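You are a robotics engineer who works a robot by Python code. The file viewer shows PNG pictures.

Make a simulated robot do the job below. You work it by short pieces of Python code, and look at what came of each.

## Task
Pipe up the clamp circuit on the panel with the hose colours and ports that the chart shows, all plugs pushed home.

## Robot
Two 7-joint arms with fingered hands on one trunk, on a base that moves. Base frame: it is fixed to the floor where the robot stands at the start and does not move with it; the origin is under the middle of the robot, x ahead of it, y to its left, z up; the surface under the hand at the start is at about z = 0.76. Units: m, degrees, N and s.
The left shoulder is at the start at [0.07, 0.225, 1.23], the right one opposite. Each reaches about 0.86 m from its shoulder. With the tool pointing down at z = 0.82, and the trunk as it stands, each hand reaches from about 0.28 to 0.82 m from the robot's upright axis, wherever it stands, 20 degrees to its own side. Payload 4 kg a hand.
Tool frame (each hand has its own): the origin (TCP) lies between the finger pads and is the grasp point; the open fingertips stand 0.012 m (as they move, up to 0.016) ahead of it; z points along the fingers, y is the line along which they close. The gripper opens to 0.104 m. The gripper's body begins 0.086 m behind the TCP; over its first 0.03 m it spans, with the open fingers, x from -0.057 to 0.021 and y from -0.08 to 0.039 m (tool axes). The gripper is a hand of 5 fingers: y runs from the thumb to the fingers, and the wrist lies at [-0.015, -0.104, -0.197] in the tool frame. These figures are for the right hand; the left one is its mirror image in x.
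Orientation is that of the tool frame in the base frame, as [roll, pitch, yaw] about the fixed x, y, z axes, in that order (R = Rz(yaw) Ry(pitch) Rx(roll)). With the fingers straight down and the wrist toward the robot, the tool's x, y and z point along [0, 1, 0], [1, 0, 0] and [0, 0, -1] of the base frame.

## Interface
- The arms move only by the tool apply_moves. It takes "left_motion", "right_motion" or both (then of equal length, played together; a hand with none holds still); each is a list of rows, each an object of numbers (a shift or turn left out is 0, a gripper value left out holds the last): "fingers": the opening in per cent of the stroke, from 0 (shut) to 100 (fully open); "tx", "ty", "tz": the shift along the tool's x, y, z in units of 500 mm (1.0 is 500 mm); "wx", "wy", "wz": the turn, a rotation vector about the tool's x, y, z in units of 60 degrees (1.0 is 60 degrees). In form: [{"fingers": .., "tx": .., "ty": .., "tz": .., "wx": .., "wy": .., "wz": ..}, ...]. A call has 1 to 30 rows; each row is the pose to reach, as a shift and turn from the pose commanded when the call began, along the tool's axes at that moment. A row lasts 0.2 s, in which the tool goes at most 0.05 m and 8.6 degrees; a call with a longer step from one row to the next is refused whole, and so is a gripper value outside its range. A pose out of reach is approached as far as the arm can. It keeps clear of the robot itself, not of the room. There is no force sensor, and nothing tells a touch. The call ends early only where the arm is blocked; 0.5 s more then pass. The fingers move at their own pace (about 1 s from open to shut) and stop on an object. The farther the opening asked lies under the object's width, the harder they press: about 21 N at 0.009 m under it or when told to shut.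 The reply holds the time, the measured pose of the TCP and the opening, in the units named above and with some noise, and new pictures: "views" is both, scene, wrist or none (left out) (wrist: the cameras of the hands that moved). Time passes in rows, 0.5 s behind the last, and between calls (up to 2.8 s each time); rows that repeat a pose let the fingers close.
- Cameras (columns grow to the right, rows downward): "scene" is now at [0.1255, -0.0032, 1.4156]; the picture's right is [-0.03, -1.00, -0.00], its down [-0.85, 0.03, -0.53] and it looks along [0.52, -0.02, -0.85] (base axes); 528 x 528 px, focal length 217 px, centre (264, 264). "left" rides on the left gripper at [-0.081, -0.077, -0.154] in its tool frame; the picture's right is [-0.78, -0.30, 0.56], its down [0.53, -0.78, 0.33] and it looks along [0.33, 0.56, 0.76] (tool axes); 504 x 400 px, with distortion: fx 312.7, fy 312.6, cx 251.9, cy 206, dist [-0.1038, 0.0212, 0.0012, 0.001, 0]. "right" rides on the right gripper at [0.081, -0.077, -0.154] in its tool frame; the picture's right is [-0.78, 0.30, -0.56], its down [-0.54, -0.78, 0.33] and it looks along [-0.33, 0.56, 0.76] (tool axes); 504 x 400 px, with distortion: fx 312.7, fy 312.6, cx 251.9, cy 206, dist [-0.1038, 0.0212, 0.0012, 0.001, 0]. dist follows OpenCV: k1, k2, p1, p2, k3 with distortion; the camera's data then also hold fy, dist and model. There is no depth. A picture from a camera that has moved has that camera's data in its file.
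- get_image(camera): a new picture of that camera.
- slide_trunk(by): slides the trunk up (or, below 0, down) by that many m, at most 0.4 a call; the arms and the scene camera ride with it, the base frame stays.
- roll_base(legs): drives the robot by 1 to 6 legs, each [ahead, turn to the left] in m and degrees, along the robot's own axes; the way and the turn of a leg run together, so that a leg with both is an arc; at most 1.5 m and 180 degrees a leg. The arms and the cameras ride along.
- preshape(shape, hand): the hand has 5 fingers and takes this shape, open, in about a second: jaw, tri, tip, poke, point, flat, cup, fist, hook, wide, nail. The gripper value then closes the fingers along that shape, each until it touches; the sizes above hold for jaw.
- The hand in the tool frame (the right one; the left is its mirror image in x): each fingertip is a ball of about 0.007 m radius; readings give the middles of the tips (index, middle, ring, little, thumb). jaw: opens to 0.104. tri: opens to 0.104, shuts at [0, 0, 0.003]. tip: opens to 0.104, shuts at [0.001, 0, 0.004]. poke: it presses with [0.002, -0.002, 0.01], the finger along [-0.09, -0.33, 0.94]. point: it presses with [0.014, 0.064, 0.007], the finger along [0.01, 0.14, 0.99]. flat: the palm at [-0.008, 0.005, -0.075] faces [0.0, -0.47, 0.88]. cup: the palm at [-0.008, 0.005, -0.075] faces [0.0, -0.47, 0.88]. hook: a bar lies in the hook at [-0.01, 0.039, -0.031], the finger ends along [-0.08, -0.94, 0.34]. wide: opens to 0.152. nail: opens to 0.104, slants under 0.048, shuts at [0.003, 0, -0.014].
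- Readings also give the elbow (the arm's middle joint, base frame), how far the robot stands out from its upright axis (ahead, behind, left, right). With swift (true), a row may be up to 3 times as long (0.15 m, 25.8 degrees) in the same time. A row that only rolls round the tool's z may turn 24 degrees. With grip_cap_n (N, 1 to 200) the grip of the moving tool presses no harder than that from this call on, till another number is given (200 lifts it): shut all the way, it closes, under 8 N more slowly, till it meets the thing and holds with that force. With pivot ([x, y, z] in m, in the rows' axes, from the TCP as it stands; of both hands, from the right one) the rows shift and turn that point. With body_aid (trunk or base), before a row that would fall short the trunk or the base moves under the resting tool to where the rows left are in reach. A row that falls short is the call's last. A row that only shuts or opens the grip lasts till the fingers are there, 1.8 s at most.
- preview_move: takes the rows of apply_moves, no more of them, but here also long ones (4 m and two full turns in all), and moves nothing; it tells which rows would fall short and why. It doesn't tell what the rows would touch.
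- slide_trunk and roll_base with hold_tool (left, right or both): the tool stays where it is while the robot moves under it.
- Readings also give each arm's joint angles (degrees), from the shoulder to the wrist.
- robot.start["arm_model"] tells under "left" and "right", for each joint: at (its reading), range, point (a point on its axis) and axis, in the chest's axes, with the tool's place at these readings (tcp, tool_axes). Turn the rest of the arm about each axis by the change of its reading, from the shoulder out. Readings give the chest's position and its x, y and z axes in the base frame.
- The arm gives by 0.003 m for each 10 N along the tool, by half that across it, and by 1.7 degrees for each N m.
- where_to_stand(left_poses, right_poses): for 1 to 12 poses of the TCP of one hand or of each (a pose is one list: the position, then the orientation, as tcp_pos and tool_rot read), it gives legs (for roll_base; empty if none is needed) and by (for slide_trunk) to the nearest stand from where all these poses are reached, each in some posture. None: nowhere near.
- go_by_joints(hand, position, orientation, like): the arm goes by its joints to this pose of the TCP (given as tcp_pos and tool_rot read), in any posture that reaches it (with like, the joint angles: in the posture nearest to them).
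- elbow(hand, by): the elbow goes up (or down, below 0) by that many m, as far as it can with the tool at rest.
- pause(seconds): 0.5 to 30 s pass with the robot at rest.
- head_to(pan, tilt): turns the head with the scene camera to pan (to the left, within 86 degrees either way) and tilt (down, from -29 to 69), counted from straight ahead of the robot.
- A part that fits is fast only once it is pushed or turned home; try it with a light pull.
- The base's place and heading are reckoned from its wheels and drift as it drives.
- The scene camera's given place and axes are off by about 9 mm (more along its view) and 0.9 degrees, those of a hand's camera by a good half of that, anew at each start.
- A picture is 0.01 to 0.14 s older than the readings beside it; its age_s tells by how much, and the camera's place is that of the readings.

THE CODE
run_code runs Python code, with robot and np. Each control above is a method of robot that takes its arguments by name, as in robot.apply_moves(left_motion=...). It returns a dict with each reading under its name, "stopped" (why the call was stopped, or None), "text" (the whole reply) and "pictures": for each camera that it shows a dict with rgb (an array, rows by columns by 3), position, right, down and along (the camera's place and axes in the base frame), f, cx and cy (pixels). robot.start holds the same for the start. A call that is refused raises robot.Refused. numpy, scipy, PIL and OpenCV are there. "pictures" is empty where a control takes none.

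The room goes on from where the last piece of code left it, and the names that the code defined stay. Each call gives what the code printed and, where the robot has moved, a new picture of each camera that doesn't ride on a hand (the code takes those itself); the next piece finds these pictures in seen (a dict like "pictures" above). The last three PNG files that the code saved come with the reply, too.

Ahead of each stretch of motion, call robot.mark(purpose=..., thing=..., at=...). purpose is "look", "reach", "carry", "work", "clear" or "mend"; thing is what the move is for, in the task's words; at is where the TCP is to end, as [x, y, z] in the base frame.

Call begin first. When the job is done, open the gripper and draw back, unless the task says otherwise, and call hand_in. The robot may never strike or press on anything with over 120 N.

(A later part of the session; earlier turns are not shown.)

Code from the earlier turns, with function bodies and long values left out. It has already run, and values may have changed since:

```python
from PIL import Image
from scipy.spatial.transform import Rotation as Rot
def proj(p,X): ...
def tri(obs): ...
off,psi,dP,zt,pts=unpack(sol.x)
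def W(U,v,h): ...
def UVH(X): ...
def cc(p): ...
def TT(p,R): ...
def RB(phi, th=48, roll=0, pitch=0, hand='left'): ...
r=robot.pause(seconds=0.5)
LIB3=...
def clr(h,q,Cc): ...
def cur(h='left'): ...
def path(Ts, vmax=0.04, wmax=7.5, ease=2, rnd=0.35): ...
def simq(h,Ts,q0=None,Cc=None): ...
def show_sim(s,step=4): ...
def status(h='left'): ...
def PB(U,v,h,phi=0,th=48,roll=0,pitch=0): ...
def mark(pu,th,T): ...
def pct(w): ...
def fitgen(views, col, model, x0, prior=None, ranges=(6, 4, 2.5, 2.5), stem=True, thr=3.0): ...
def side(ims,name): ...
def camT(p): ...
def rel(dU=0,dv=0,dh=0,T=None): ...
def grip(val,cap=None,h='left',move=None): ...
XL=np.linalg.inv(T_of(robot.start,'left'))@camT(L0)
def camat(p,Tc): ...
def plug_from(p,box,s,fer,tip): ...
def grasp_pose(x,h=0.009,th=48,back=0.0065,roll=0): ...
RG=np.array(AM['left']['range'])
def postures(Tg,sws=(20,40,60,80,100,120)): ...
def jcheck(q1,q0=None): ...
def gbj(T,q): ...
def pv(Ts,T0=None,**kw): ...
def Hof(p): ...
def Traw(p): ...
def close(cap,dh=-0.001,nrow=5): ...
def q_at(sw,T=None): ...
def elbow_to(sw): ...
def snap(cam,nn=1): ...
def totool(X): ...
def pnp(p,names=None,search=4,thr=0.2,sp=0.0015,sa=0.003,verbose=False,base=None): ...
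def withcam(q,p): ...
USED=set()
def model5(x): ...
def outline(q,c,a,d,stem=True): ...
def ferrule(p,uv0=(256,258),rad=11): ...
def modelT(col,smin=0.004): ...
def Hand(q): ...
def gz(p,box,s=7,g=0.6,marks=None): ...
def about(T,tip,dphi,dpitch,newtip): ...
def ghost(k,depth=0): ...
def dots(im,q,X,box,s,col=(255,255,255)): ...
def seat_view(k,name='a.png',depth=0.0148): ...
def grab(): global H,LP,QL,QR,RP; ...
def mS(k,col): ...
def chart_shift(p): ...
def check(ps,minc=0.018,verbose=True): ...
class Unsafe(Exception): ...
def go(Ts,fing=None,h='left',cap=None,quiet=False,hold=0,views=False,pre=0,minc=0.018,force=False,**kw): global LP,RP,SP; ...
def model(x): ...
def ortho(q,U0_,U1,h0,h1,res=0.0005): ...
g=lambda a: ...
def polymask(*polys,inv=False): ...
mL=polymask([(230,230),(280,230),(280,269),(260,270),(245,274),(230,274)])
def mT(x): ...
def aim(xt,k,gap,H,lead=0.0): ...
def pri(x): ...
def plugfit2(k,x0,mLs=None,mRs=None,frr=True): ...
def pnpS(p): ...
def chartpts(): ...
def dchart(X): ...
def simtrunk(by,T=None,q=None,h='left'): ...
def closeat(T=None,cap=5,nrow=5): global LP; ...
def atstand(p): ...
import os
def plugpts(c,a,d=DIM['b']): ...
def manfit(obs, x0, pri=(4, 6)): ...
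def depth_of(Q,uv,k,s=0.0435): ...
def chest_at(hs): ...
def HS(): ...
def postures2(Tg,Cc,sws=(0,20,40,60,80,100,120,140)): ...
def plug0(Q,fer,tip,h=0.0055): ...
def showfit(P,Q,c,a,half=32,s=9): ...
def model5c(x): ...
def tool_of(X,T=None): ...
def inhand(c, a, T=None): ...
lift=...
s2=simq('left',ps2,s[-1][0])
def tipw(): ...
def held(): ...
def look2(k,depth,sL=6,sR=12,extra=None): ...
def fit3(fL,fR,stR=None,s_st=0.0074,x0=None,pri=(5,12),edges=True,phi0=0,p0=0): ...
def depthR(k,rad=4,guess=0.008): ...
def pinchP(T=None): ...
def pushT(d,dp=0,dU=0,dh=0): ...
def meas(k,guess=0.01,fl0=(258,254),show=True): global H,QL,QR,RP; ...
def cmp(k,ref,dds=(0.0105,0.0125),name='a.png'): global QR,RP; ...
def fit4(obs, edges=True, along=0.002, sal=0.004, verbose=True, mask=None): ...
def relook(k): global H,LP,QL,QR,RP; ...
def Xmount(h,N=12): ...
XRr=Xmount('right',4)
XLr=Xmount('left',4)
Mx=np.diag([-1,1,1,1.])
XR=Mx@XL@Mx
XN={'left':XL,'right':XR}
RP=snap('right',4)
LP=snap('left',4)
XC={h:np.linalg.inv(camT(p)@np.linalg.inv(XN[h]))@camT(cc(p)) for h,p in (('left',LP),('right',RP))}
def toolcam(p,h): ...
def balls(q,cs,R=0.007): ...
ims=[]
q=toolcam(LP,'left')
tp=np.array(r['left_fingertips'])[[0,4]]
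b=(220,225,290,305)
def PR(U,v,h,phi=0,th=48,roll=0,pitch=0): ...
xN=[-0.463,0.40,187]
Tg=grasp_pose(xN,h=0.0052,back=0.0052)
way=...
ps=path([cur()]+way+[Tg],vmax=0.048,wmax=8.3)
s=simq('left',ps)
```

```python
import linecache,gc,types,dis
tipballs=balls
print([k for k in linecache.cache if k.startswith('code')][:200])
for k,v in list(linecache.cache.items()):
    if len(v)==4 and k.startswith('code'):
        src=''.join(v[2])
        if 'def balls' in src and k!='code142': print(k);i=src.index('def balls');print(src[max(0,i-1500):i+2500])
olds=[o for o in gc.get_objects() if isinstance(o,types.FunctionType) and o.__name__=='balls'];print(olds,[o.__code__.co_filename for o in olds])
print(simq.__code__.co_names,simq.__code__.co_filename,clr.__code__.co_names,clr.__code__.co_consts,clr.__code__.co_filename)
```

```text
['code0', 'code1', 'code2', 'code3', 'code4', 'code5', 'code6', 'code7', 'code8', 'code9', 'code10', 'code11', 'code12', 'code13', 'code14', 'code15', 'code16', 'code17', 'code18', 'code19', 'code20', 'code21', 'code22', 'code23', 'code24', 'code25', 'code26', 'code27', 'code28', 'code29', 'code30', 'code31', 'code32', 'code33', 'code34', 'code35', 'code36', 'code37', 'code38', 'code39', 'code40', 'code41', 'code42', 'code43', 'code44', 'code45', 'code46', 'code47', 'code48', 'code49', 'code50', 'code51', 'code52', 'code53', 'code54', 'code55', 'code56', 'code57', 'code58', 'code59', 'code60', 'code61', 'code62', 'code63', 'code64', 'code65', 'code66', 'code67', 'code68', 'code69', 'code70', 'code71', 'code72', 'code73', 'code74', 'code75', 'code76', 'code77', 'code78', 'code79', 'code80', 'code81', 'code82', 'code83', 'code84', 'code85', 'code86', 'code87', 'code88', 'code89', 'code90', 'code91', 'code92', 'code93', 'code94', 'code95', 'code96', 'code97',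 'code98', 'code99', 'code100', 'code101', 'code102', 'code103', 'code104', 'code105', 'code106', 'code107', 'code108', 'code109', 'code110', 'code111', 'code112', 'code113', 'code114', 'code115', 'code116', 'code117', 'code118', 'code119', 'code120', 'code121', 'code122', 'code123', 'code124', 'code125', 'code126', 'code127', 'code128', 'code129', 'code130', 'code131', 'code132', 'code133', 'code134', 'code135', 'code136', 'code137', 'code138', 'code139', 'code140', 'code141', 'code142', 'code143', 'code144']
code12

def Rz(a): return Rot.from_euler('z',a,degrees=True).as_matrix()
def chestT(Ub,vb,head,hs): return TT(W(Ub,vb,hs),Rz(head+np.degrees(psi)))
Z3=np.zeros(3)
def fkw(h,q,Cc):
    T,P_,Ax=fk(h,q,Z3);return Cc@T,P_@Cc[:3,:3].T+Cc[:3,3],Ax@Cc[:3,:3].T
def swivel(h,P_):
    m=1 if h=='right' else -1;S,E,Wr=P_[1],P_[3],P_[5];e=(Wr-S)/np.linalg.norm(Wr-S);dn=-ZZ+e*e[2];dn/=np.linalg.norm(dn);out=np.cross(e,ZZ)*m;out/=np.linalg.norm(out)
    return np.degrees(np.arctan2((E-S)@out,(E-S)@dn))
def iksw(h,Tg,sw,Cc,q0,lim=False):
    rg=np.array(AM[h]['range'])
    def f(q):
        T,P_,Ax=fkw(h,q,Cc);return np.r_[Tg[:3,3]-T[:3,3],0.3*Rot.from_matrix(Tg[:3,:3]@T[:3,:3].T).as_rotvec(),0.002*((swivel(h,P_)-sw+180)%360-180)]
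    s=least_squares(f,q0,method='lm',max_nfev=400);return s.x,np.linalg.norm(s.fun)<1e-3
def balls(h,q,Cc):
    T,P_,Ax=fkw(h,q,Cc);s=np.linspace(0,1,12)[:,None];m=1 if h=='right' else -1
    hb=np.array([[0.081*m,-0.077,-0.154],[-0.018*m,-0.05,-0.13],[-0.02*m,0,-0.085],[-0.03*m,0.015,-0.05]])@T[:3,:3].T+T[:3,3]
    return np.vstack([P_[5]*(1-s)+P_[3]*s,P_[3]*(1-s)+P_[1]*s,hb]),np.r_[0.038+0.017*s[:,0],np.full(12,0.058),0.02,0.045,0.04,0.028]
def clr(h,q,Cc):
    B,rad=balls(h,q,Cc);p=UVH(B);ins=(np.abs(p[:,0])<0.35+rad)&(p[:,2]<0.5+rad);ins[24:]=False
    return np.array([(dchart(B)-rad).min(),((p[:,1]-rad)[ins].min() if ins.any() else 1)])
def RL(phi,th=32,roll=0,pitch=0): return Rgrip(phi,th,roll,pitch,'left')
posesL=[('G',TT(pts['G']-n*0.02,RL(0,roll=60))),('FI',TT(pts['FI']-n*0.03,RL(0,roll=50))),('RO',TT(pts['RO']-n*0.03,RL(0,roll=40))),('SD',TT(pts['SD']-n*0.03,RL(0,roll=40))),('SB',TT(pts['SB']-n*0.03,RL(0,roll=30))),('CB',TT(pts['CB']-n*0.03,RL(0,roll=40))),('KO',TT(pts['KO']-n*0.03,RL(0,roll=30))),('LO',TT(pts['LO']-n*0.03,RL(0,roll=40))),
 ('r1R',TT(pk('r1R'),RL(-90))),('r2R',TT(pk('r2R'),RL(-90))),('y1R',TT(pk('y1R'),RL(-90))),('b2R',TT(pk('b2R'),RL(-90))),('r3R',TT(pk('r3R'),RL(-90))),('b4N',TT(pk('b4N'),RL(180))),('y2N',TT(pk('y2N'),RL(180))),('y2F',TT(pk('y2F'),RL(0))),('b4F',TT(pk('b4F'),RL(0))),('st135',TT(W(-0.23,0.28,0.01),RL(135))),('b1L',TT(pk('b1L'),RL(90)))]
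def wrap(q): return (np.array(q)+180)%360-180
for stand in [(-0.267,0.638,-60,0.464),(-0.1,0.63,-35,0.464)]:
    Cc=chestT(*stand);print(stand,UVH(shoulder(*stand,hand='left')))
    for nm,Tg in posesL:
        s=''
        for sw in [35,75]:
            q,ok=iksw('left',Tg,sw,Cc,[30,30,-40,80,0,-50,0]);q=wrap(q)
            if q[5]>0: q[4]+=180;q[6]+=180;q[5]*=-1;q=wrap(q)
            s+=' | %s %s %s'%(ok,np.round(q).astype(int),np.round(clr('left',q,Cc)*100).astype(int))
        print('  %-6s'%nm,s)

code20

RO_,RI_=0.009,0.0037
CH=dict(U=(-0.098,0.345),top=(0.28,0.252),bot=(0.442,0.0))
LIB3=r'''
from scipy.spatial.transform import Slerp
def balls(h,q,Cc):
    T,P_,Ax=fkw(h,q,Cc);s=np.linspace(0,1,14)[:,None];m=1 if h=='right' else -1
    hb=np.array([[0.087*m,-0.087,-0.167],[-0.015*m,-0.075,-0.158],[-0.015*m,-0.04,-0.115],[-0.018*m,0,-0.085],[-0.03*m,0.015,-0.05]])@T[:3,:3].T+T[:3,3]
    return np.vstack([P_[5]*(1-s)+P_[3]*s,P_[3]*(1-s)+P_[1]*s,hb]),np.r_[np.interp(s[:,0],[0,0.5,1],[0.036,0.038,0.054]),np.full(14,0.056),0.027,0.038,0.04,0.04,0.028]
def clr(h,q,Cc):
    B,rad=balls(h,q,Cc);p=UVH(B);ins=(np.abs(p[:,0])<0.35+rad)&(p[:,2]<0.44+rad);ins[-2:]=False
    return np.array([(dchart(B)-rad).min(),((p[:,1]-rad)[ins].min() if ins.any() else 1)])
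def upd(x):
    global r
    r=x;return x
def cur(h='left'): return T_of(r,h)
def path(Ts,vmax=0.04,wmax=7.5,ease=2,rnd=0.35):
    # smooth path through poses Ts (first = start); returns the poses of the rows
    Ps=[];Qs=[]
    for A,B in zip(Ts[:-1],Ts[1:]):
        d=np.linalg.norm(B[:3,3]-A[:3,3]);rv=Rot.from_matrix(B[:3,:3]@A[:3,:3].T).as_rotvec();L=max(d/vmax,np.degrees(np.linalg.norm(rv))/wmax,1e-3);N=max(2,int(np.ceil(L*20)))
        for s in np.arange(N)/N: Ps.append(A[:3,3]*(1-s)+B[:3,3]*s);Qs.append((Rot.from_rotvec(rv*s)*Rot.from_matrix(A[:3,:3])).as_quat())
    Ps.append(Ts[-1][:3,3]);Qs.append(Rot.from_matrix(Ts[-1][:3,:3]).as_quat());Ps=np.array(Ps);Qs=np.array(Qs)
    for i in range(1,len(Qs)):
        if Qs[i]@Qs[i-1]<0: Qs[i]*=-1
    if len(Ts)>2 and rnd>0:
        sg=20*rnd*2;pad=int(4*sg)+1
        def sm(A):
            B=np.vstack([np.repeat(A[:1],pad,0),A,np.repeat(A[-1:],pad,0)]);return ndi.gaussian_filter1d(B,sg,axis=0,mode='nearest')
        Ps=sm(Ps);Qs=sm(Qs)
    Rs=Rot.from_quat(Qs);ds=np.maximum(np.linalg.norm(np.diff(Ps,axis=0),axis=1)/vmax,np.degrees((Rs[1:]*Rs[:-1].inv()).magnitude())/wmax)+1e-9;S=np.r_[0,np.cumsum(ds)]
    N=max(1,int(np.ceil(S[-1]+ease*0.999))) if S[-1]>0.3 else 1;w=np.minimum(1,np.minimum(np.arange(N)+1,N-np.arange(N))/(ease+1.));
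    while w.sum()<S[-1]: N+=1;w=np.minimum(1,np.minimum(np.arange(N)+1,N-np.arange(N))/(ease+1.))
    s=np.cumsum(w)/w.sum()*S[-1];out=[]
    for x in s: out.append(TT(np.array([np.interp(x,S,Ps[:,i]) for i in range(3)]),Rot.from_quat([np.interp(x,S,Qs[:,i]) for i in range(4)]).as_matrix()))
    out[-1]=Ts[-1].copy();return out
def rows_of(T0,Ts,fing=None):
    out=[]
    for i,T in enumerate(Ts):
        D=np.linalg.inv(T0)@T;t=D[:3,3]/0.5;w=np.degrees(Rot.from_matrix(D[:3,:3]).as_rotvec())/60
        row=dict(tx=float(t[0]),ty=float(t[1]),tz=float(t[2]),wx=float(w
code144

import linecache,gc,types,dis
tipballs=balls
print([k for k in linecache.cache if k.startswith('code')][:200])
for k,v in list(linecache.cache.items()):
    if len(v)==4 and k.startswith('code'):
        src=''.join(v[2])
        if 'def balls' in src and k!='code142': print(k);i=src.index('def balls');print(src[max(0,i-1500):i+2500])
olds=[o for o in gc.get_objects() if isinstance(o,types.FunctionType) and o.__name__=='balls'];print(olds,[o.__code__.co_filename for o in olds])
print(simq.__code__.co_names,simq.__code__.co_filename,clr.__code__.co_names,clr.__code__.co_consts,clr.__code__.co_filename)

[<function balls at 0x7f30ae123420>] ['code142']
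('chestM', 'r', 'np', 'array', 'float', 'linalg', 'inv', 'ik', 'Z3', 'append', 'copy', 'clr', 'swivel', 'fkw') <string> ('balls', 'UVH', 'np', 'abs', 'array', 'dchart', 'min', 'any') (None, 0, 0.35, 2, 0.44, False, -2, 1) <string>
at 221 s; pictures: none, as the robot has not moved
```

```python
i=LIB3.index('def balls');j=LIB3.index('def clr');exec(LIB3[i:j]);status();status('right')
import re
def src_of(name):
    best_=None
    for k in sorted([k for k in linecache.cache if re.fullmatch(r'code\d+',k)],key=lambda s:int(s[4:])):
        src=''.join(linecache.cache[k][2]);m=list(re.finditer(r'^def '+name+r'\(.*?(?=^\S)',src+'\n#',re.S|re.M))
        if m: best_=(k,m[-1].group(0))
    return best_
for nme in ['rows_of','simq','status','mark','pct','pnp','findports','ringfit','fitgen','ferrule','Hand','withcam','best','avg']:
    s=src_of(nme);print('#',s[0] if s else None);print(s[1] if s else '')
```

```text
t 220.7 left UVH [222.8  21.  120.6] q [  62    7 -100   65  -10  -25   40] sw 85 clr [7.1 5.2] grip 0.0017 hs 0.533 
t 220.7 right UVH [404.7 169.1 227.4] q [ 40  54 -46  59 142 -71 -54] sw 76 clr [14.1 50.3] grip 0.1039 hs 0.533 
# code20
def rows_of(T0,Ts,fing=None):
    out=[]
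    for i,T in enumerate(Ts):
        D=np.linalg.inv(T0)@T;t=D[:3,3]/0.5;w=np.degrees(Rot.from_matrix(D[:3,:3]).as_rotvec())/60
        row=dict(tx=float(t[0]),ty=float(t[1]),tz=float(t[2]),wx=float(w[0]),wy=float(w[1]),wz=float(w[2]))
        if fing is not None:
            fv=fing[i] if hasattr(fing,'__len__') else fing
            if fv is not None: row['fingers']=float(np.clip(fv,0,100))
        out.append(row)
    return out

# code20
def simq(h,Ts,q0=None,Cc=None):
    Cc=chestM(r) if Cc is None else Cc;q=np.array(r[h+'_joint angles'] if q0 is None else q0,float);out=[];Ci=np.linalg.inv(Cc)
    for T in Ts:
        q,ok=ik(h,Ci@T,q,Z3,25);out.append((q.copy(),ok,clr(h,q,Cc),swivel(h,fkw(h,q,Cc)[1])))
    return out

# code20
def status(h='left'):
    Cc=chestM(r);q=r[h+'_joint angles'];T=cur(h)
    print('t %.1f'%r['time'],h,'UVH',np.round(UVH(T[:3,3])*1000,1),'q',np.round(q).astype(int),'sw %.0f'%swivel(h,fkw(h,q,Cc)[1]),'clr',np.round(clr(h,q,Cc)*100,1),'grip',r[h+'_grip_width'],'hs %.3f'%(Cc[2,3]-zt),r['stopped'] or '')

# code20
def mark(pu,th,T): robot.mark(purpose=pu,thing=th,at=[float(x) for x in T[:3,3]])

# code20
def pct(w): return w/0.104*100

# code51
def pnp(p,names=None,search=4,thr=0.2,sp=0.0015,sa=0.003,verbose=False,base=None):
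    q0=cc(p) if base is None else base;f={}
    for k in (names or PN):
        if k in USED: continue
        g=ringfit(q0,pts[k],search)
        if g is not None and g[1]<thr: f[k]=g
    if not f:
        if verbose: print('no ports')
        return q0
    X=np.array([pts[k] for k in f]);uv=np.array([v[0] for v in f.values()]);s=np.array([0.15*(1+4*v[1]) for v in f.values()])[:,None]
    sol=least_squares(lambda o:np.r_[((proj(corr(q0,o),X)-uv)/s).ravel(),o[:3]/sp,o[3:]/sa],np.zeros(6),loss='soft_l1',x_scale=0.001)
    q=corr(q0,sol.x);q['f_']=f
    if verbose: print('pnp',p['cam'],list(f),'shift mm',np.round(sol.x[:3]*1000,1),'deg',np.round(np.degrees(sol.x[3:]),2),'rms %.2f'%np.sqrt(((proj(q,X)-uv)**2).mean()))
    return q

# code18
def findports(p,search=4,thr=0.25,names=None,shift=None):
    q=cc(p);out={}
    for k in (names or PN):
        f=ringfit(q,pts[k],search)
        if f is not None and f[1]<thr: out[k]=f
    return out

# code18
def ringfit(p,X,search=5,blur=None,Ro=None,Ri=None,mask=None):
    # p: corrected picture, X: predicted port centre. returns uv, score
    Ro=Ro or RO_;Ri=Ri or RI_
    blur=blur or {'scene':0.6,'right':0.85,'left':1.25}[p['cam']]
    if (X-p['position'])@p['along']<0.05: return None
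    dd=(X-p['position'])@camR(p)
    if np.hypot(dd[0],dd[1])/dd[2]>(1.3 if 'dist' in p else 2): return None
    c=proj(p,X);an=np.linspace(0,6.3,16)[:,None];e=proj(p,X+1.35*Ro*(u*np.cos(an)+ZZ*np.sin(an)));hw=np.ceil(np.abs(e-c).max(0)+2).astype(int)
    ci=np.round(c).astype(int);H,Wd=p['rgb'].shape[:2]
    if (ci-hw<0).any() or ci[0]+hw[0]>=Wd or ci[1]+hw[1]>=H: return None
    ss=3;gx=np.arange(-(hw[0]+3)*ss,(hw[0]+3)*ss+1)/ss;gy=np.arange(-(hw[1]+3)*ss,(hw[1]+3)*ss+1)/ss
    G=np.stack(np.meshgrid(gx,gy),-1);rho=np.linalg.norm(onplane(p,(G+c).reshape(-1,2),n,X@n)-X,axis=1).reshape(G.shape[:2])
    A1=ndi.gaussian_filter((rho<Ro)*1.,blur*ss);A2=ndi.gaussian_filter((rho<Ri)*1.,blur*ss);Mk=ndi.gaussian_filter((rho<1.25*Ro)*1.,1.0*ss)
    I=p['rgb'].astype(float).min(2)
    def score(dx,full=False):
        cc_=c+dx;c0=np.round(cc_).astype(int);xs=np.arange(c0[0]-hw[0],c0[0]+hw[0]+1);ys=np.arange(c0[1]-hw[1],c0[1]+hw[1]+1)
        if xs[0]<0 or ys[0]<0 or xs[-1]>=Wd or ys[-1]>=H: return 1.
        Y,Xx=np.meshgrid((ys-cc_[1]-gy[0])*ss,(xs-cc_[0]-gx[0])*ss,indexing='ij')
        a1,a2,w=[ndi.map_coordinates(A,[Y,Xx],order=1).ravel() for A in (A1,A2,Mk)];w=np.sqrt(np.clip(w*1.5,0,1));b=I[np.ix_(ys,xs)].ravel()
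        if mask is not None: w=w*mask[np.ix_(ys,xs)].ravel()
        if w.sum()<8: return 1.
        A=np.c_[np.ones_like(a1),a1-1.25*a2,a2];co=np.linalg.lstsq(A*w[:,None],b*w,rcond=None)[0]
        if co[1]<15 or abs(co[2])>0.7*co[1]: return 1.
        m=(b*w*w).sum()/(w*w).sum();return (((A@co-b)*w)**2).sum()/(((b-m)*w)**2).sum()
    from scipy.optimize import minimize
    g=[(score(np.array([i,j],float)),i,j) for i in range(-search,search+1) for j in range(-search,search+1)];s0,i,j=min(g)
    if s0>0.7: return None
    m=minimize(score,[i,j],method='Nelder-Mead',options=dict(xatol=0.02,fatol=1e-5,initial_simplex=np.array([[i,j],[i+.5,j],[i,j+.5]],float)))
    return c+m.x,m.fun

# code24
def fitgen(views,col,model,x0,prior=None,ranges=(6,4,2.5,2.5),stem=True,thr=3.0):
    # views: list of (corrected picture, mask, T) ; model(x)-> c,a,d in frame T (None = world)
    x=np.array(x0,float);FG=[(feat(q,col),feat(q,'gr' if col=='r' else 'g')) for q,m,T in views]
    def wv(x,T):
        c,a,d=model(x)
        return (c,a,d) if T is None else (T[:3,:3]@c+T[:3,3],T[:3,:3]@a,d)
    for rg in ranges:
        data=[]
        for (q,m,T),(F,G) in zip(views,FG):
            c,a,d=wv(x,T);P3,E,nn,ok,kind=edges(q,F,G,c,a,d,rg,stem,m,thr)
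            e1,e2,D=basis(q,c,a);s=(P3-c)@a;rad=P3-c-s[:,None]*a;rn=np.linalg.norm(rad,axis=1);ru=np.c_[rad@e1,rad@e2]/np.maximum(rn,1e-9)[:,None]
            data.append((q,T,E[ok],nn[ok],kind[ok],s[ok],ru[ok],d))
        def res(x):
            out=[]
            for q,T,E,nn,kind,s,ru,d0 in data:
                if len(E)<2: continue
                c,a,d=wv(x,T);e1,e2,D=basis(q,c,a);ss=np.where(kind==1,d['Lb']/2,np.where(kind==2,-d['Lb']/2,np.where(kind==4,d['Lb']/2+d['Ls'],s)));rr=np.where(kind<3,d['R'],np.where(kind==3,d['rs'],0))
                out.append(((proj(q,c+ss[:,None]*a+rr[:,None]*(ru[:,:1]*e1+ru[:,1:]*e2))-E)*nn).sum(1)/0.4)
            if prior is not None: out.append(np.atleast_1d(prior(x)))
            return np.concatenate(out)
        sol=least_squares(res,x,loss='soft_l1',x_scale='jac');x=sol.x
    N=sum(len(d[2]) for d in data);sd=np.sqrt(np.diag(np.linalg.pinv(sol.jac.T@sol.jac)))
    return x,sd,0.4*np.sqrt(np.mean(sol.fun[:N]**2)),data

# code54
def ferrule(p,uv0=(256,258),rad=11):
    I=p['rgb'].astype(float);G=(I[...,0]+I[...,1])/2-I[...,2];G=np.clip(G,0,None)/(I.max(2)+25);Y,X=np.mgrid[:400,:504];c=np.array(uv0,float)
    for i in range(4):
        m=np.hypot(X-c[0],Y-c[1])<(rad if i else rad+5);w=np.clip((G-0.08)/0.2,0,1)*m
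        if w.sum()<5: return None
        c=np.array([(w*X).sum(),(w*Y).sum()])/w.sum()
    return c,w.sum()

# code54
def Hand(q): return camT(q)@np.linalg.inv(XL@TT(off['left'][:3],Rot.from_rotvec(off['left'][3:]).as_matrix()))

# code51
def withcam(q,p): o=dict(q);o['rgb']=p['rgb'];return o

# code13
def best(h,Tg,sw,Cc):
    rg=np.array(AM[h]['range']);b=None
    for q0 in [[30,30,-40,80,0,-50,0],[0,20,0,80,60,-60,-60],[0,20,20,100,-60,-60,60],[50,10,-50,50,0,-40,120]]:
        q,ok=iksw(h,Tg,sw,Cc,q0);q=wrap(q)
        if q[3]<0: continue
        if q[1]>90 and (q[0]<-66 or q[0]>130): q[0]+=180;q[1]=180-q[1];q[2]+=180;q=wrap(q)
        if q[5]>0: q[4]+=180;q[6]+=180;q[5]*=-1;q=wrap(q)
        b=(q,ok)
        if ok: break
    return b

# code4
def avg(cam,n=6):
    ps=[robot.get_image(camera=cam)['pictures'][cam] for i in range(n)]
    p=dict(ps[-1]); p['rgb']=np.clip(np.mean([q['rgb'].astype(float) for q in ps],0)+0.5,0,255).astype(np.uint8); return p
at 221 s; pictures: none, as the robot has not moved
```

```python
xN=[-0.463,0.40,187];Tg=grasp_pose(xN,h=0.0052,back=0.0052)
way=[rel(-0.003,0.02,0.028),PB(0.14,0.056,0.18,0,48,15),PB(-0.13,0.06,0.18,8,48,10),PB(-0.32,0.13,0.17,70,48,0),PB(-0.43,0.28,0.12,140,48,0),rel(0,-0.012,0.045,Tg)]
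ps=path([cur()]+way+[Tg],vmax=0.048,wmax=8.3);s=simq('left',ps);show_sim(s,5);print()
lift=[rel(0,0,0.03,Tg),PB(-0.47,0.355,0.15,160,48,0,12),PB(-0.49,0.24,0.30,100,48,0,42),PB(-0.50,0.11,0.43,55,48,0,68),PB(-0.46,0.10,0.55,30,48,0,76),PB(-0.15,0.13,0.68,5,48,0,78),PB(0.2,0.14,0.715,-10,48,0,78)]
s2=simq('left',path([Tg]+lift),s[-1][0]);show_sim(s2,3);print()
dn=[PB(0.19,0.11,0.5,-5,48,5,55),PB(0.17,0.06,0.3,0,48,12,20),PB(0.174,0.054,0.122,0,48,12,0)]
s3=simq('left',path([lift[-1]]+dn),s2[-1][0]);show_sim(s3,3);print()
Tr=PR(0.2,0.15,0.275,-90,48,0,-90)
s4=simq('right',path([cur('right'),Tr]));show_sim(s4,2);print()
s5=simq('right',path([Tr,PR(0.33,0.12,0.28,-30,48,0,-40),PR(0.38,0.10,0.24,10,48,0,0)]),s4[-1][0]);show_sim(s5,2);print()
s6=simq('right',path([PR(0.38,0.10,0.24,10,48,0,0),PR(0.3,0.08,0.3,5,48,0,0),PR(0.15,0.06,0.28,0,48,0,0),PR(0.096,0.052,0.206,0,48,0,0)]),s5[-1][0]);show_sim(s6,2)
```

```text
0 [  63    9 -101   70   -8  -28   39] True [7.5 6. ] sw 86
   5 [  62   45 -100  109  -18  -36   41] True [2.6 9.7] sw 92
   6 [  61   52 -100  112  -21  -34   42] True [2.5 9.9] sw 95
   10 [  56   69 -100  124  -20  -50   46] True [ 6.4 13. ] sw 103
   15 [ 51  69 -96 128  -5 -89  56] True [ 5.3 15.5] sw 100
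   20 [  45   65  -91  122   15 -113   82] False [ 7.9 18.6] sw 97
   25 [  49   69  -99  111   49 -111  114] True [15. 16.] sw 110
   30 [ 36  69 -97  91  71 -93 128] True [25.3 20.6] sw 127
   31 [ 35  67 -97  89  71 -91 127] True [25.5 21. ] sw 129

   0 [ 36  69 -97  91  71 -93 128] True [25.2 21. ] sw 128
   3 [  44   73  -97  105   64 -110  119] True [20.8 17.4] sw 119
   6 [  84   66 -140  115   64 -113  113] False [16.4 18.8] sw 128
   9 [  93   59 -145  121   56 -113  105] False [12.3 19.3] sw 126
   12 [  97   59 -145  131   34 -113   86] False [ 8.1 19.1] sw 122
   15 [  75   81 -129  134  -22 -113   37] False [17.1 20. ] sw 119
   18 [  75   96 -124  132  -47 -102   25] True [23.3 23.8] sw 120
   21 [  75  109 -114  128  -65  -71   31] True [ 30.9 100. ] sw 115
   24 [ 76 119 -99 130 -83 -48  52] True [ 33. 100.] sw 106
   27 [ 78 115 -90 142 -70 -42  39] False [ 32.1 100. ] sw 99
   30 [ 78 102 -76 142 -43 -41  16] False [ 31.5 100. ] sw 91
   33 [ 82  76 -68 142 -18 -50 -11] False [ 28.2 100. ] sw 82
   36 [ 87  47 -72 141 -15 -62 -22] True [ 25.5 100. ] sw 82
   39 [ 89  26 -75 127 -17 -63 -23] True [ 26.8 100. ] sw 82
   42 [ 91  14 -76 114 -19 -60 -22] True [ 25.6 100. ] sw 82

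   0 [ 89  14 -77 115 -19 -60 -22] True [ 25.2 100. ] sw 82
   3 [ 79  15 -80 117 -23 -64 -16] True [18.2 12.6] sw 78
   6 [ 69  17 -83 116 -26 -63  -9] True [ 9.7 14.1] sw 73
   9 [ 60  20 -82 111 -22 -57   2] True [ 3.6 14.7] sw 69
   12 [ 54  21 -81 102 -16 -47  11] True [ 1.1 11.4] sw 67
   15 [ 48  18 -82  87 -14 -36  18] True [3.  9.6] sw 65
   17 [ 47  17 -82  81 -13 -31  19] True [2.2 8.9] sw 65

   0 [ 39  55 -46  63 141 -67 -51] True [13.3 50.9] sw 77
   2 [ 39  60 -50  82 136 -49 -34] True [ 9.5 52.6] sw 81
   4 [ 49  63 -64  98 117 -33  -3] True [ 7.5 15.4] sw 84
   6 [ 61  60 -77 108  88 -29  37] True [ 9.  15.1] sw 87
   7 [ 63  59 -78 109  82 -31  45] True [ 9.3 15. ] sw 86

   0 [ 63  59 -78 108  85 -31  40] True [ 9.6 14.7] sw 86
   2 [ 65  58 -77 104  94 -36  20] True [11.1 13.5] sw 86
   4 [ 67  57 -75  99 100 -43   0] True [12.8 12.3] sw 84
   6 [ 68  56 -74  95 102 -49 -16] True [14.1 11.3] sw 83
   8 [ 70  55 -74  92 102 -54 -31] True [15.2 10.6] sw 82
   10 [ 71  55 -73  90 101 -58 -46] True [15.6 10.2] sw 82
   12 [ 68  57 -71  90 103 -55 -64] True [12.8 10.9] sw 82
   14 [ 62  59 -67  89 110 -52 -86] True [10.6 49.6] sw 82
   16 [  56   59  -63   85  118  -52 -111] True [10.7 50.2] sw 81
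   18 [  52   58  -58   79  124  -55 -131] True [11.  50.3] sw 79
   19 [  51   57  -57   78  125  -56 -135] True [10.9 50.3] sw 79

   0 [  52   57  -58   81  124  -54 -132] True [11.1 50.3] sw 79
   2 [  57   57  -62   90  116  -47 -116] True [ 8.8 11.6] sw 78
   4 [ 62  53 -69  98 101 -38 -95] True [ 6.6 10.6] sw 79
   6 [ 65  45 -76 101  81 -32 -72] True [5.7 9.8] sw 79
   8 [ 61  36 -79  98  64 -29 -59] True [2.6 9.1] sw 77
   10 [ 58  32 -79  95  59 -28 -57] True [1.9 8.7] sw 75
at 221 s; pictures: none, as the robot has not moved
```

```python
way=[rel(-0.003,0.02,0.028),PB(0.14,0.054,0.175,0,48,18),PB(-0.13,0.056,0.175,8,48,14),PB(-0.34,0.10,0.14,70,48,0),PB(-0.47,0.26,0.09,140,48,0),rel(0,-0.012,0.045,Tg)]
ps=path([cur()]+way+[Tg],vmax=0.048,wmax=8.3);s=simq('left',ps);show_sim(s,5);print()
lift=[rel(0,0,0.03,Tg),PB(-0.48,0.365,0.11,135,48,0,0),PB(-0.51,0.30,0.22,70,48,0,15),PB(-0.52,0.19,0.35,30,48,0,48),PB(-0.51,0.07,0.46,10,48,0,70),PB(-0.44,0.08,0.56,-5,48,0,76),PB(-0.15,0.11,0.67,-40,48,0,78),PB(0.2,0.14,0.715,-35,48,0,78)]
s2=simq('left',path([Tg]+lift),s[-1][0]);show_sim(s2,3);print()
dn=[PB(0.19,0.11,0.5,-20,48,5,55),PB(0.17,0.056,0.3,-5,48,14,20),PB(0.174,0.052,0.122,0,48,14,0)]
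s3=simq('left',path([lift[-1]]+dn),s2[-1][0]);show_sim(s3,3);print()
```

```text
0 [  63    9 -100   70   -9  -28   39] True [7.5 6. ] sw 86
   5 [ 57  46 -95 107 -25 -33  45] True [3.4 9.4] sw 90
   10 [ 49  69 -94 120 -25 -46  51] True [ 7.6 12. ] sw 103
   15 [ 46  68 -91 119  -7 -81  55] True [ 8.7 12.7] sw 102
   20 [  39   66  -85  114   12 -106   78] True [11.9 16.2] sw 100
   25 [  29   68  -76  103   39 -110  103] True [18.6 14.5] sw 106
   30 [  17   68  -71   91   64 -100  124] True [25.3 20.6] sw 117
   31 [ 16  66 -71  89  63 -98 124] True [25.5 21. ] sw 118

   0 [ 16  68 -71  92  63 -99 125] True [25.2 21.1] sw 118
   3 [  19   73  -74  107   51 -106  121] True [20.6 19.8] sw 116
   6 [  20   76  -79  119   34 -109  113] True [18.  24.4] sw 118
   9 [  20   81  -85  129   14 -111  101] True [15.8 29.9] sw 126
   12 [  18   87  -91  135   -9 -109   88] True [17.6 34.7] sw 142
   15 [ 14  97 -95 139 -31 -98  79] True [23.1 40.2] sw 164
   18 [ 10 106 -96 137 -53 -92  76] True [ 29.1 100. ] sw 174
   21 [  9 111 -94 130 -71 -89  76] True [ 33. 100.] sw 174
   24 [ 10 115 -87 118 -86 -86  81] True [ 33. 100.] sw 166
   27 [ 14 112 -72 102 -99 -83  91] True [ 33. 100.] sw 148
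   30 [  16  118  -63  105 -108  -84  100] True [ 33. 100.] sw 140
   33 [  16  121  -50  114 -112  -79  103] True [ 33. 100.] sw 132
   36 [  11  116  -29  120 -115  -68  108] True [ 33. 100.] sw 120
   39 [ -15  113   10  124 -109  -55  105] True [ 30. 100.] sw 112
   42 [-34 130  34 127 -80 -54  80] True [ 27.9 100. ] sw 122
   45 [-49 145  56 121 -57 -50  59] False [ 28.8 100. ] sw 121
   48 [-64 145  77 113 -45 -42  38] False [ 32.6 100. ] sw 106

   0 [-64 145  76 114 -44 -43  37] False [ 31.6 100. ] sw 107
   3 [-64 145  67 120 -38 -54  36] False [ 24.9 100. ] sw 112
   6 [-64 145  57 122 -33 -65  40] False [19.7 12.6] sw 117
   9 [-64 145  50 120 -27 -68  55] False [16.8 12.7] sw 121
   12 [-64 145  44 116 -24 -67  71] False [16.1  8.5] sw 125
   13 [-64 145  42 115 -24 -68  76] False [16.1  3. ] sw 126
   15 [-64 145  39 113 -24 -69  84] False [16.4  1.5] sw 129
   17 [-64 145  37 111 -25 -69  89] False [16.7  0.8] sw 130
at 221 s; pictures: none, as the robot has not moved
```

```python
def summ(s,tag=''):
    q=np.array([x[0] for x in s]);c=np.array([x[2] for x in s]);mg=np.minimum(q-RG[:,0],RG[:,1]-q)
    print(tag,'n',len(s),'ok',all(x[1] for x in s),'margin',mg.min(0).round().astype(int),'clr',(c.min(0)*100).round(1),'sw',[int(x[3]) for x in s[::max(1,len(s)//7)]],int(s[-1][3]),'q',s[-1][0].round().astype(int),'dqmax',int(np.abs(np.diff(q,axis=0)).max()) if len(q)>1 else 0)
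for hmid,roll in ((0.175,14),(0.22,5),(0.3,0)):
    way=[rel(-0.003,0.02,0.028),PB(0.14,0.054,0.175 if hmid<0.25 else 0.3,0,48,18 if hmid<0.25 else 0),PB(-0.13,0.056,hmid,8,48,roll),PB(-0.36,0.10,hmid*0.85,70,48,0),PB(-0.48,0.26,0.10,140,48,0),rel(0,-0.012,0.045,Tg)]
    s=simq('left',path([cur()]+way+[Tg],vmax=0.048,wmax=8.3));summ(s,'way')
    for var in (0,1):
        if var==0: lift=[rel(0,0,0.03,Tg),PB(-0.49,0.365,0.11,140,48,0,0),PB(-0.54,0.29,0.22,85,48,0,15),PB(-0.56,0.17,0.35,50,48,0,48),PB(-0.52,0.05,0.46,25,48,0,70),PB(-0.42,0.05,0.56,10,48,0,76),PB(-0.15,0.07,0.64,-15,48,0,78),PB(0.2,0.13,0.70,-20,48,0,78)]
        else: lift=[rel(0,0,0.03,Tg),PB(-0.49,0.365,0.11,140,48,0,0),PB(-0.54,0.29,0.22,85,48,0,15),PB(-0.56,0.17,0.35,50,48,0,48),PB(-0.52,0.06,0.46,25,48,0,68),PB(-0.40,0.07,0.52,5,48,0,72),PB(-0.1,0.08,0.55,-20,48,0,72),PB(0.06,0.10,0.60,-25,48,0,75),PB(0.2,0.13,0.70,-25,48,0,78)]
        s2=simq('left',path([Tg]+lift),s[-1][0]);summ(s2,'  lift')
        s3=simq('left',path([lift[-1]]+dn),s2[-1][0]);summ(s3,'     dn')
```

```text
way n 32 ok True margin [85 32 47 22 99  6 47] clr [3.4 6. ] sw [85, 86, 100, 104, 104, 103, 107, 112] 119 q [ 19  66 -75  89  64 -97 125] dqmax 10
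  lift n 47 ok True margin [82 31 55  8 70  5 47] clr [17.7 10.6] sw [119, 121, 140, 156, 145, 126, 74, 77] 78 q [ 86  19 -75 114 -23 -44 -15] dqmax 26
     dn n 17 ok True margin [ 85  39  67  26 139  70 154] clr [1.6 8.7] sw [78, 76, 74, 71, 68, 67, 64, 62, 61] 61 q [ 44  16 -78  81 -15 -28  18] dqmax 5
  lift n 46 ok True margin [82 31 55  8 62  5 47] clr [17.8 11.9] sw [119, 121, 141, 157, 144, 127, 71, 76] 79 q [ 87  22 -75 113 -26 -38  -9] dqmax 25
     dn n 17 ok True margin [ 84  40  65  26 138  73 151] clr [2.  8.7] sw [79, 78, 76, 73, 71, 69, 67, 64, 63] 63 q [ 45  17 -80  81 -16 -29  21] dqmax 5
way n 32 ok True margin [97 32 42 16 94  9 45] clr [1.3 6. ] sw [85, 89, 101, 104, 106, 107, 112, 118] 126 q [ 31  67 -92  89  69 -93 127] dqmax 10
  lift n 47 ok True margin [83 34 41  8 65  6 45] clr [17.7 10.6] sw [125, 124, 139, 151, 137, 117, 84, 78] 80 q [ 87  19 -76 114 -23 -45 -14] dqmax 22
     dn n 17 ok True margin [ 84  40  66  26 138  70 152] clr [1.8 8.7] sw [79, 77, 75, 72, 70, 68, 66, 63, 62] 62 q [ 44  17 -79  81 -16 -29  20] dqmax 5
  lift n 46 ok True margin [82 34 41  8 60  6 45] clr [17.8 11.9] sw [125, 124, 140, 151, 137, 118, 82, 78] 81 q [ 88  22 -77 113 -26 -38  -7] dqmax 17
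     dn n 17 ok True margin [ 83  40  64  26 137  72 148] clr [2.2 8.7] sw [81, 79, 77, 75, 72, 71, 68, 66, 65] 65 q [ 46  17 -82  81 -17 -29  24] dqmax 5
way n 34 ok True margin [73 31 27  9 89 10 43] clr [2.7 5.9] sw [86, 102, 103, 102, 104, 109, 116, 122, 133] 135 q [  45   66 -111   89   75  -87  129] dqmax 9
  lift n 47 ok True margin [78 33 20  8 59  7 43] clr [17.7 10.6] sw [133, 129, 138, 143, 129, 108, 87, 83] 86 q [ 92  20 -81 114 -25 -47  -7] dqmax 19
     dn n 17 ok True margin [ 79  40  60  26 136  68 144] clr [2.4 8.7] sw [85, 83, 81, 78, 76, 74, 72, 70, 69] 69 q [ 48  17 -86  81 -18 -30  28] dqmax 5
  lift n 46 ok True margin [77 32 20  8 55  7 43] clr [17.8 11.9] sw [133, 129, 139, 143, 127, 111, 88, 83] 87 q [ 93  23 -82 113 -29 -40   0] dqmax 12
     dn n 17 ok True margin [ 78  40  58  26 135  70 140] clr [2.4 8.7] sw [86, 85, 83, 81, 79, 77, 75, 72, 71] 71 q [ 50  17 -88  81 -19 -30  32] dqmax 5
at 221 s; pictures: none, as the robot has not moved
```

```python
mark('clear','blue plug in FREE BUTTON IN',rel(-0.003,0.02,0.028))
grip(pct(0.024),cap=5)
way=[rel(-0.003,0.02,0.03),PB(0.19,0.048,0.21,0,48,12),PB(0.10,0.054,0.3,0,48,0),PB(-0.13,0.056,0.3,8,48,0),PB(-0.36,0.10,0.255,70,48,0),PB(-0.48,0.26,0.10,140,48,0),rel(0,-0.012,0.045,Tg)]
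s=simq('left',path([cur()]+way,vmax=0.048,wmax=8.3));summ(s)
mark('reach','yellow hose, near plug',Tg)
go(way,views=True,vmax=0.048,wmax=8.3)
LP=snap('left',3);QL=cc(LP);RP=snap('right',3);QR=pnp(RP);print([(k,depthR(k,guess=0.0105)) for k in ('SC','SD','FI','G')])
Image.fromarray(g(LP['rgb'])).resize((1008,800),Image.BICUBIC).save('a.png');gz(RP,(100,130,310,330),s=4).save('b.png');os.remove('t.png')
```

```text
t 222.2 left UVH [222.1  22.3 121.6] q [  62    7 -100   66  -10  -25   40] sw 86 clr [7.  5.4] grip 0.0216 hs 0.533 
[0.0002, 0.0205, 0.0044] [-0.0003, -0.0202, 0.0032]
 n 33 ok True margin [74 31 29  9 89 10 44] clr [2.6 6. ] sw [86, 99, 102, 101, 103, 109, 116, 122, 129] 129 q [  49   72 -109   96   75  -93  128] dqmax 10
t 229.7 left UVH [-462.6  382.1   46.9] q [  49   72 -108   96   75  -93  129] sw 130 clr [25.2 19.9] grip 0.0217 hs 0.533 
   err [ 1.  -0.7 -3.3] tips [ -0.2  19.2   4.   -0.3 -20.2   3.2]
[('SC', (array([140.7, 194.9]), (np.float64(9.1), np.float64(0.67)))), ('SD', (array([157.3, 203.2]), (np.float64(10.5), np.float64(0.05)))), ('FI', (array([219.6, 219.3]), (np.float64(9.3), np.float64(0.48)))), ('G', (array([258.5, 167.9]), (np.float64(10.8), np.float64(1.07))))]
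at 230 s; pictures: scene, a.png, b.png
```

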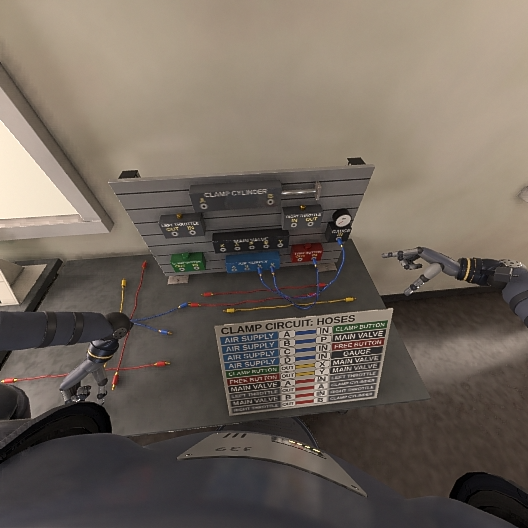

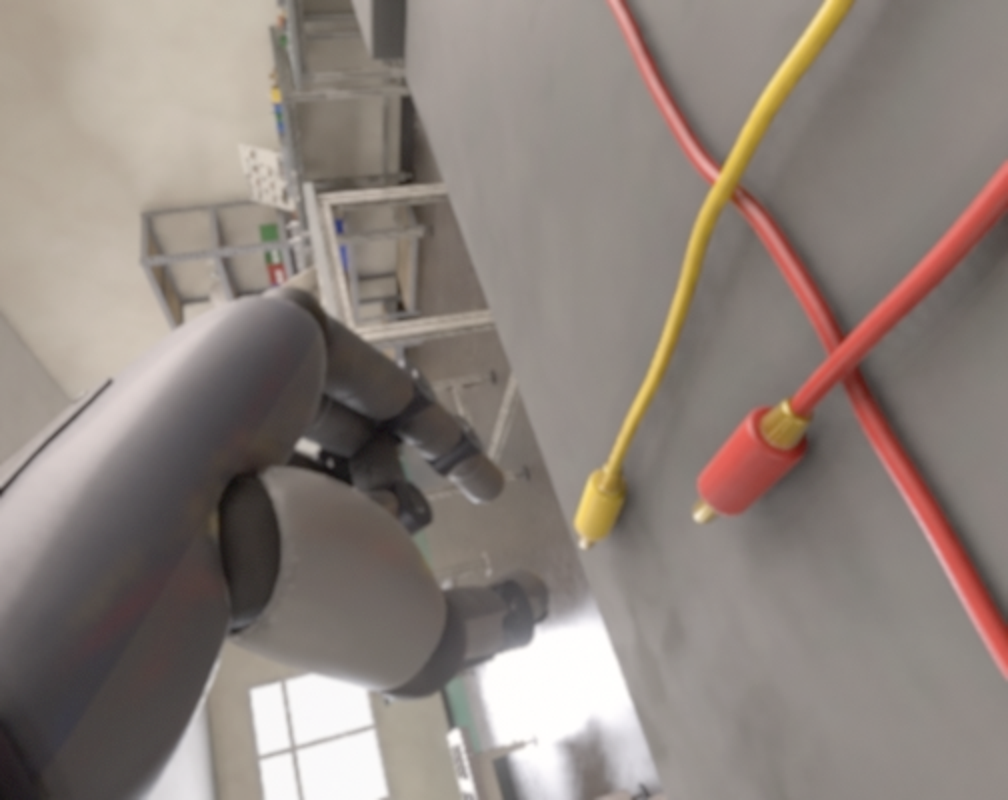

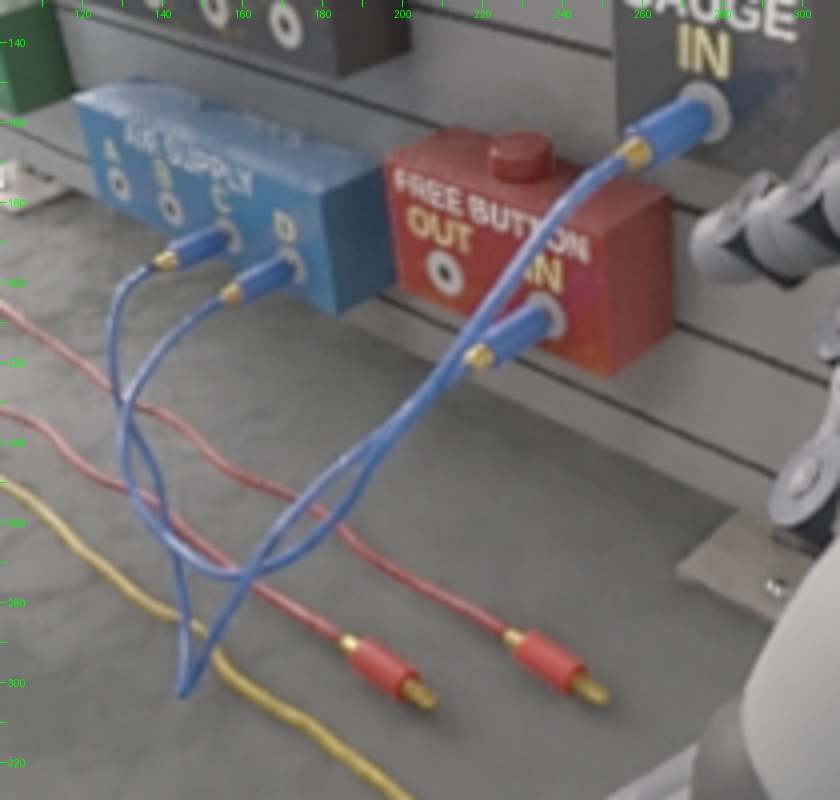

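```python
COL='y'
x0,L=plug0(QL,(305,239),(293,272));print(x0,L)
x=fitgen([(QL,None,None)],COL,model,x0,stem=False)[0];print(x);c,a,d=model(x);i1=showfit(LP,QL,c,a)
x5=fitgen([(QL,None,None)],COL,model5c,np.r_[x,0.005,0],prior=lambda x:np.r_[(x[3]-0.0055)/0.002,x[4]/4],stem=False)[0];print(x5);c,a,d=model5c(x5);i2=showfit(LP,QL,c,a)
COL='r';xr0,L=plug0(QL,(391,213),(351,258));xr=fitgen([(QL,None,None)],COL,model,xr0,stem=False)[0];print('r4N',xr0,xr);COL='y'
SP=snap('scene',3);QS=cc(SP);X,e=tri([(QL,proj(QL,model(xr)[0])),(QS,(115,379))]);print('r4N tri',np.round(UVH(X)*1000,1),e)
side([i1,i2],'a.png')
```

```text
[  -0.4691    0.4019 -167.9145] 0.04250047344769039
[  -0.47      0.4042 -168.9627]
[  -0.4684    0.3992 -171.2463    0.0072   -2.0098]
r4N [  -0.4444    0.3187 -175.6666] [  -0.4449    0.3191 -176.6702]
r4N tri [-445.1  318.2    6. ] [np.float64(0.0006008919658415732), np.float64(0.0006008919658416157)]
at 230 s; pictures: a.png
```

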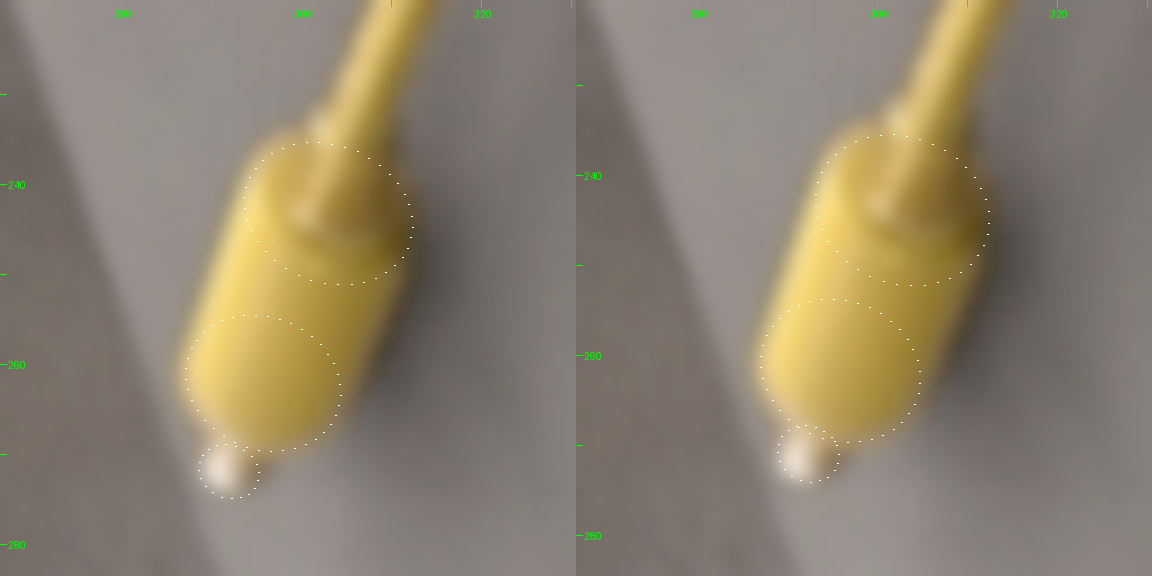

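```python
xP=np.array([-0.4688,0.4008,190.5]);Tg=grasp_pose(xP,h=0.0052,back=0.0052)
go([rel(0,0,0.02,Tg),Tg],views=True,vmax=0.015)
LP=snap('left',3);QL=cc(LP)
c0,a0,d=model(xP);i1=showfit(LP,QL,c0,a0,half=40,s=8);print(inhand(c0,a0))
x5=fitgen([(QL,mL,None)],COL,model5c,np.r_[xP,0.006,0],prior=lambda x:np.r_[(x[3]-0.006)/0.001,x[4]/4],stem=False)[0];print(x5)
c,a,d=model5c(x5);print(inhand(c,a));i2=showfit(LP,QL,c,a,half=40,s=8)
side([i1,i2],'a.png')
```

```text
t 231.3 left UVH [-470.2  394.1    8.8] q [  44   67 -108   87   77  -87  127] sw 135 clr [27.1 35.1] grip 0.0217 hs 0.533 
   err [-0.5 -1.6  3.6] tips [ -0.2  19.2   4.    0.9 -20.9   3.1]
[ 3.9  0.6 -1.8]
[ -0.4677   0.3965 188.2388   0.0068  -1.509 ]
[-0.1 -1.2  0.1]
at 231 s; pictures: scene, a.png
```

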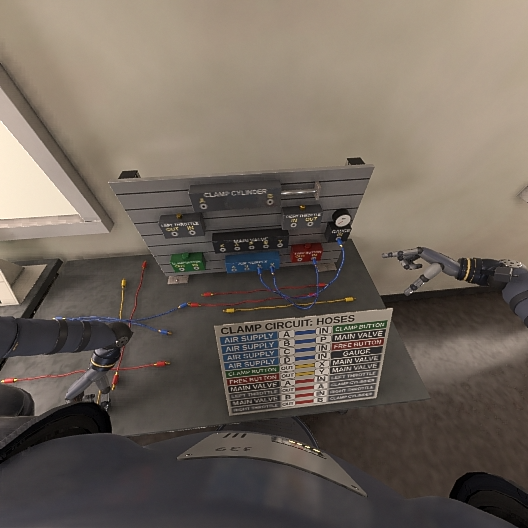

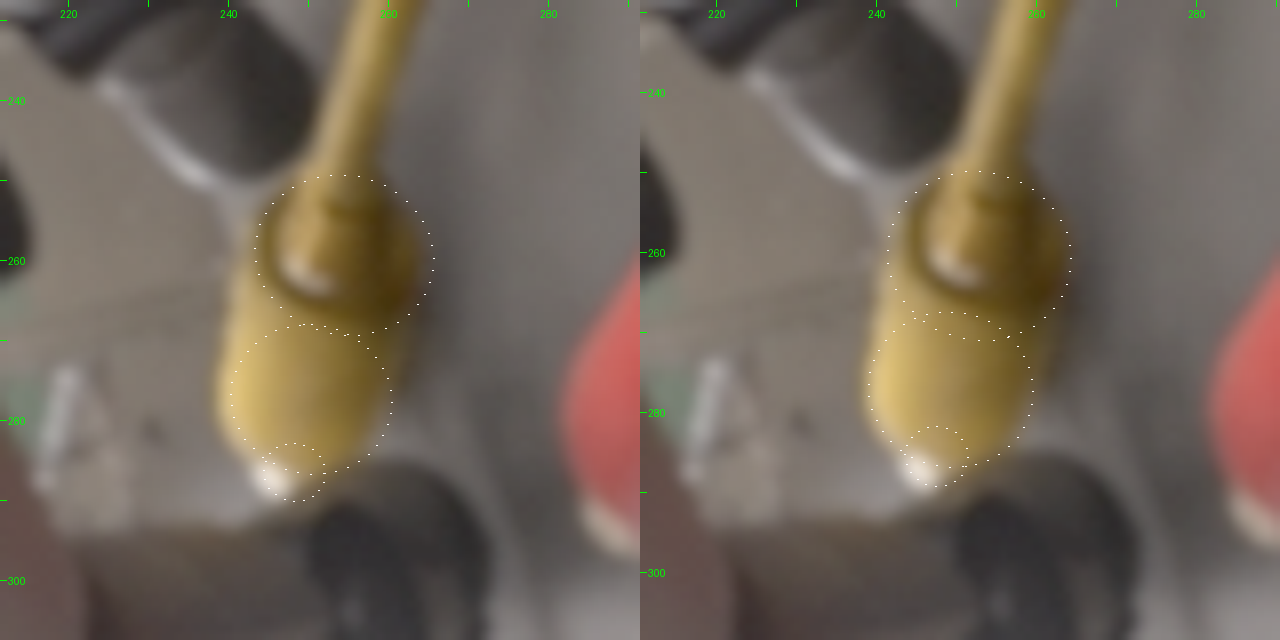

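```python
closeat(rel(0,0,0.002),cap=5,nrow=4);print(tipw());i0=gz(LP,(215,220,300,305),s=5)
lift=[rel(0,0,0.03),PB(-0.49,0.365,0.11,140,48,0,0),PB(-0.54,0.29,0.22,85,48,0,15),PB(-0.56,0.17,0.35,50,48,0,48),PB(-0.52,0.06,0.46,25,48,0,68),PB(-0.42,0.07,0.53,5,48,0,72)]
s=simq('left',path([cur()]+lift));summ(s)
if held():
    mark('carry','yellow hose to FREE BUTTON OUT and MAIN VALVE Y',PB(0.2,0.13,0.70))
    go(lift,views=True,vmax=0.035,wmax=8);print(tipw())
i1=gz(LP,(215,220,300,305),s=5);os.remove('t.png');side([i0,i1,Image.fromarray(g(LP['rgb']))],'a.png')
```

```text
t 232.6 left UVH [-471.4  396.9    9.4] q [  44   67 -108   87   77  -87  127] sw 135 clr [27.1 35.1] grip 0.0055 hs 0.532 
tips [ -1.   11.4   5.5   0.  -13.    2.8]
24.4
 n 31 ok True margin [111  33  24   8  54   7  44] clr [17.8 19.1] sw [134, 128, 129, 137, 144, 143, 133, 121] 118 q [  51  113  -82  114 -110  -59   92] dqmax 8
t 239.1 left UVH [-420.2   70.8  529.7] q [  50  114  -82  114 -110  -60   91] sw 120 clr [ 33. 100.] grip 0.0028 hs 0.533 
   err [-0.2  0.8 -0.3] tips [ -1.3  10.    5.3   0.3 -13.1   4.2]
23.1
at 240 s; pictures: scene, a.png
```

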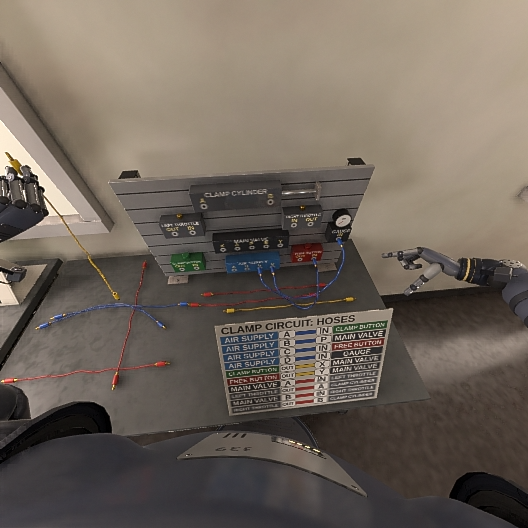

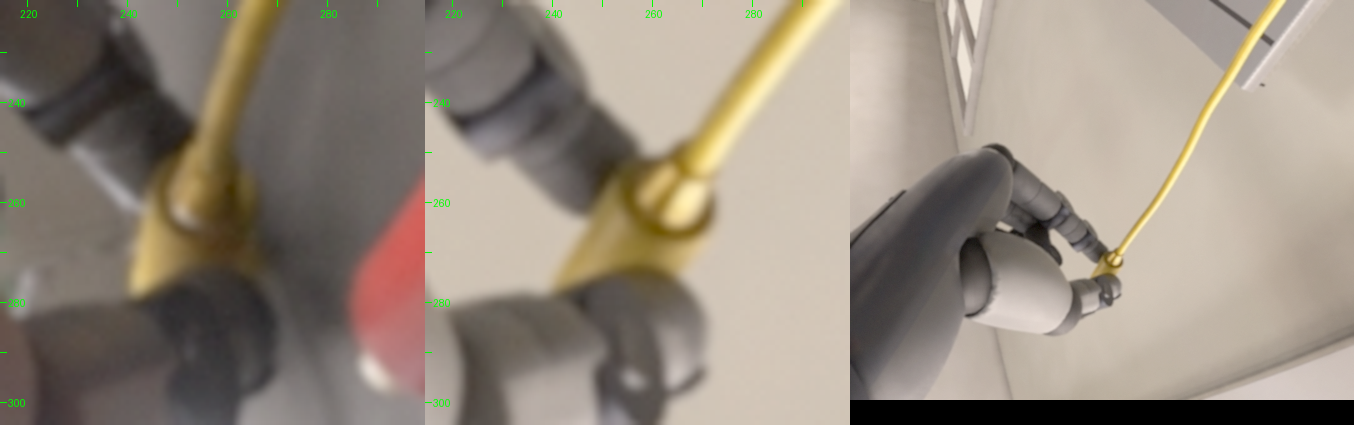

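```python
SP=snap('scene',1);RP=snap('right',1)
side([gz(SP,(20,250,220,400),s=5),gz(RP,(0,110,110,220),s=7)],'a.png');os.remove('t.png')
```

```text
at 243 s; pictures: a.png
```

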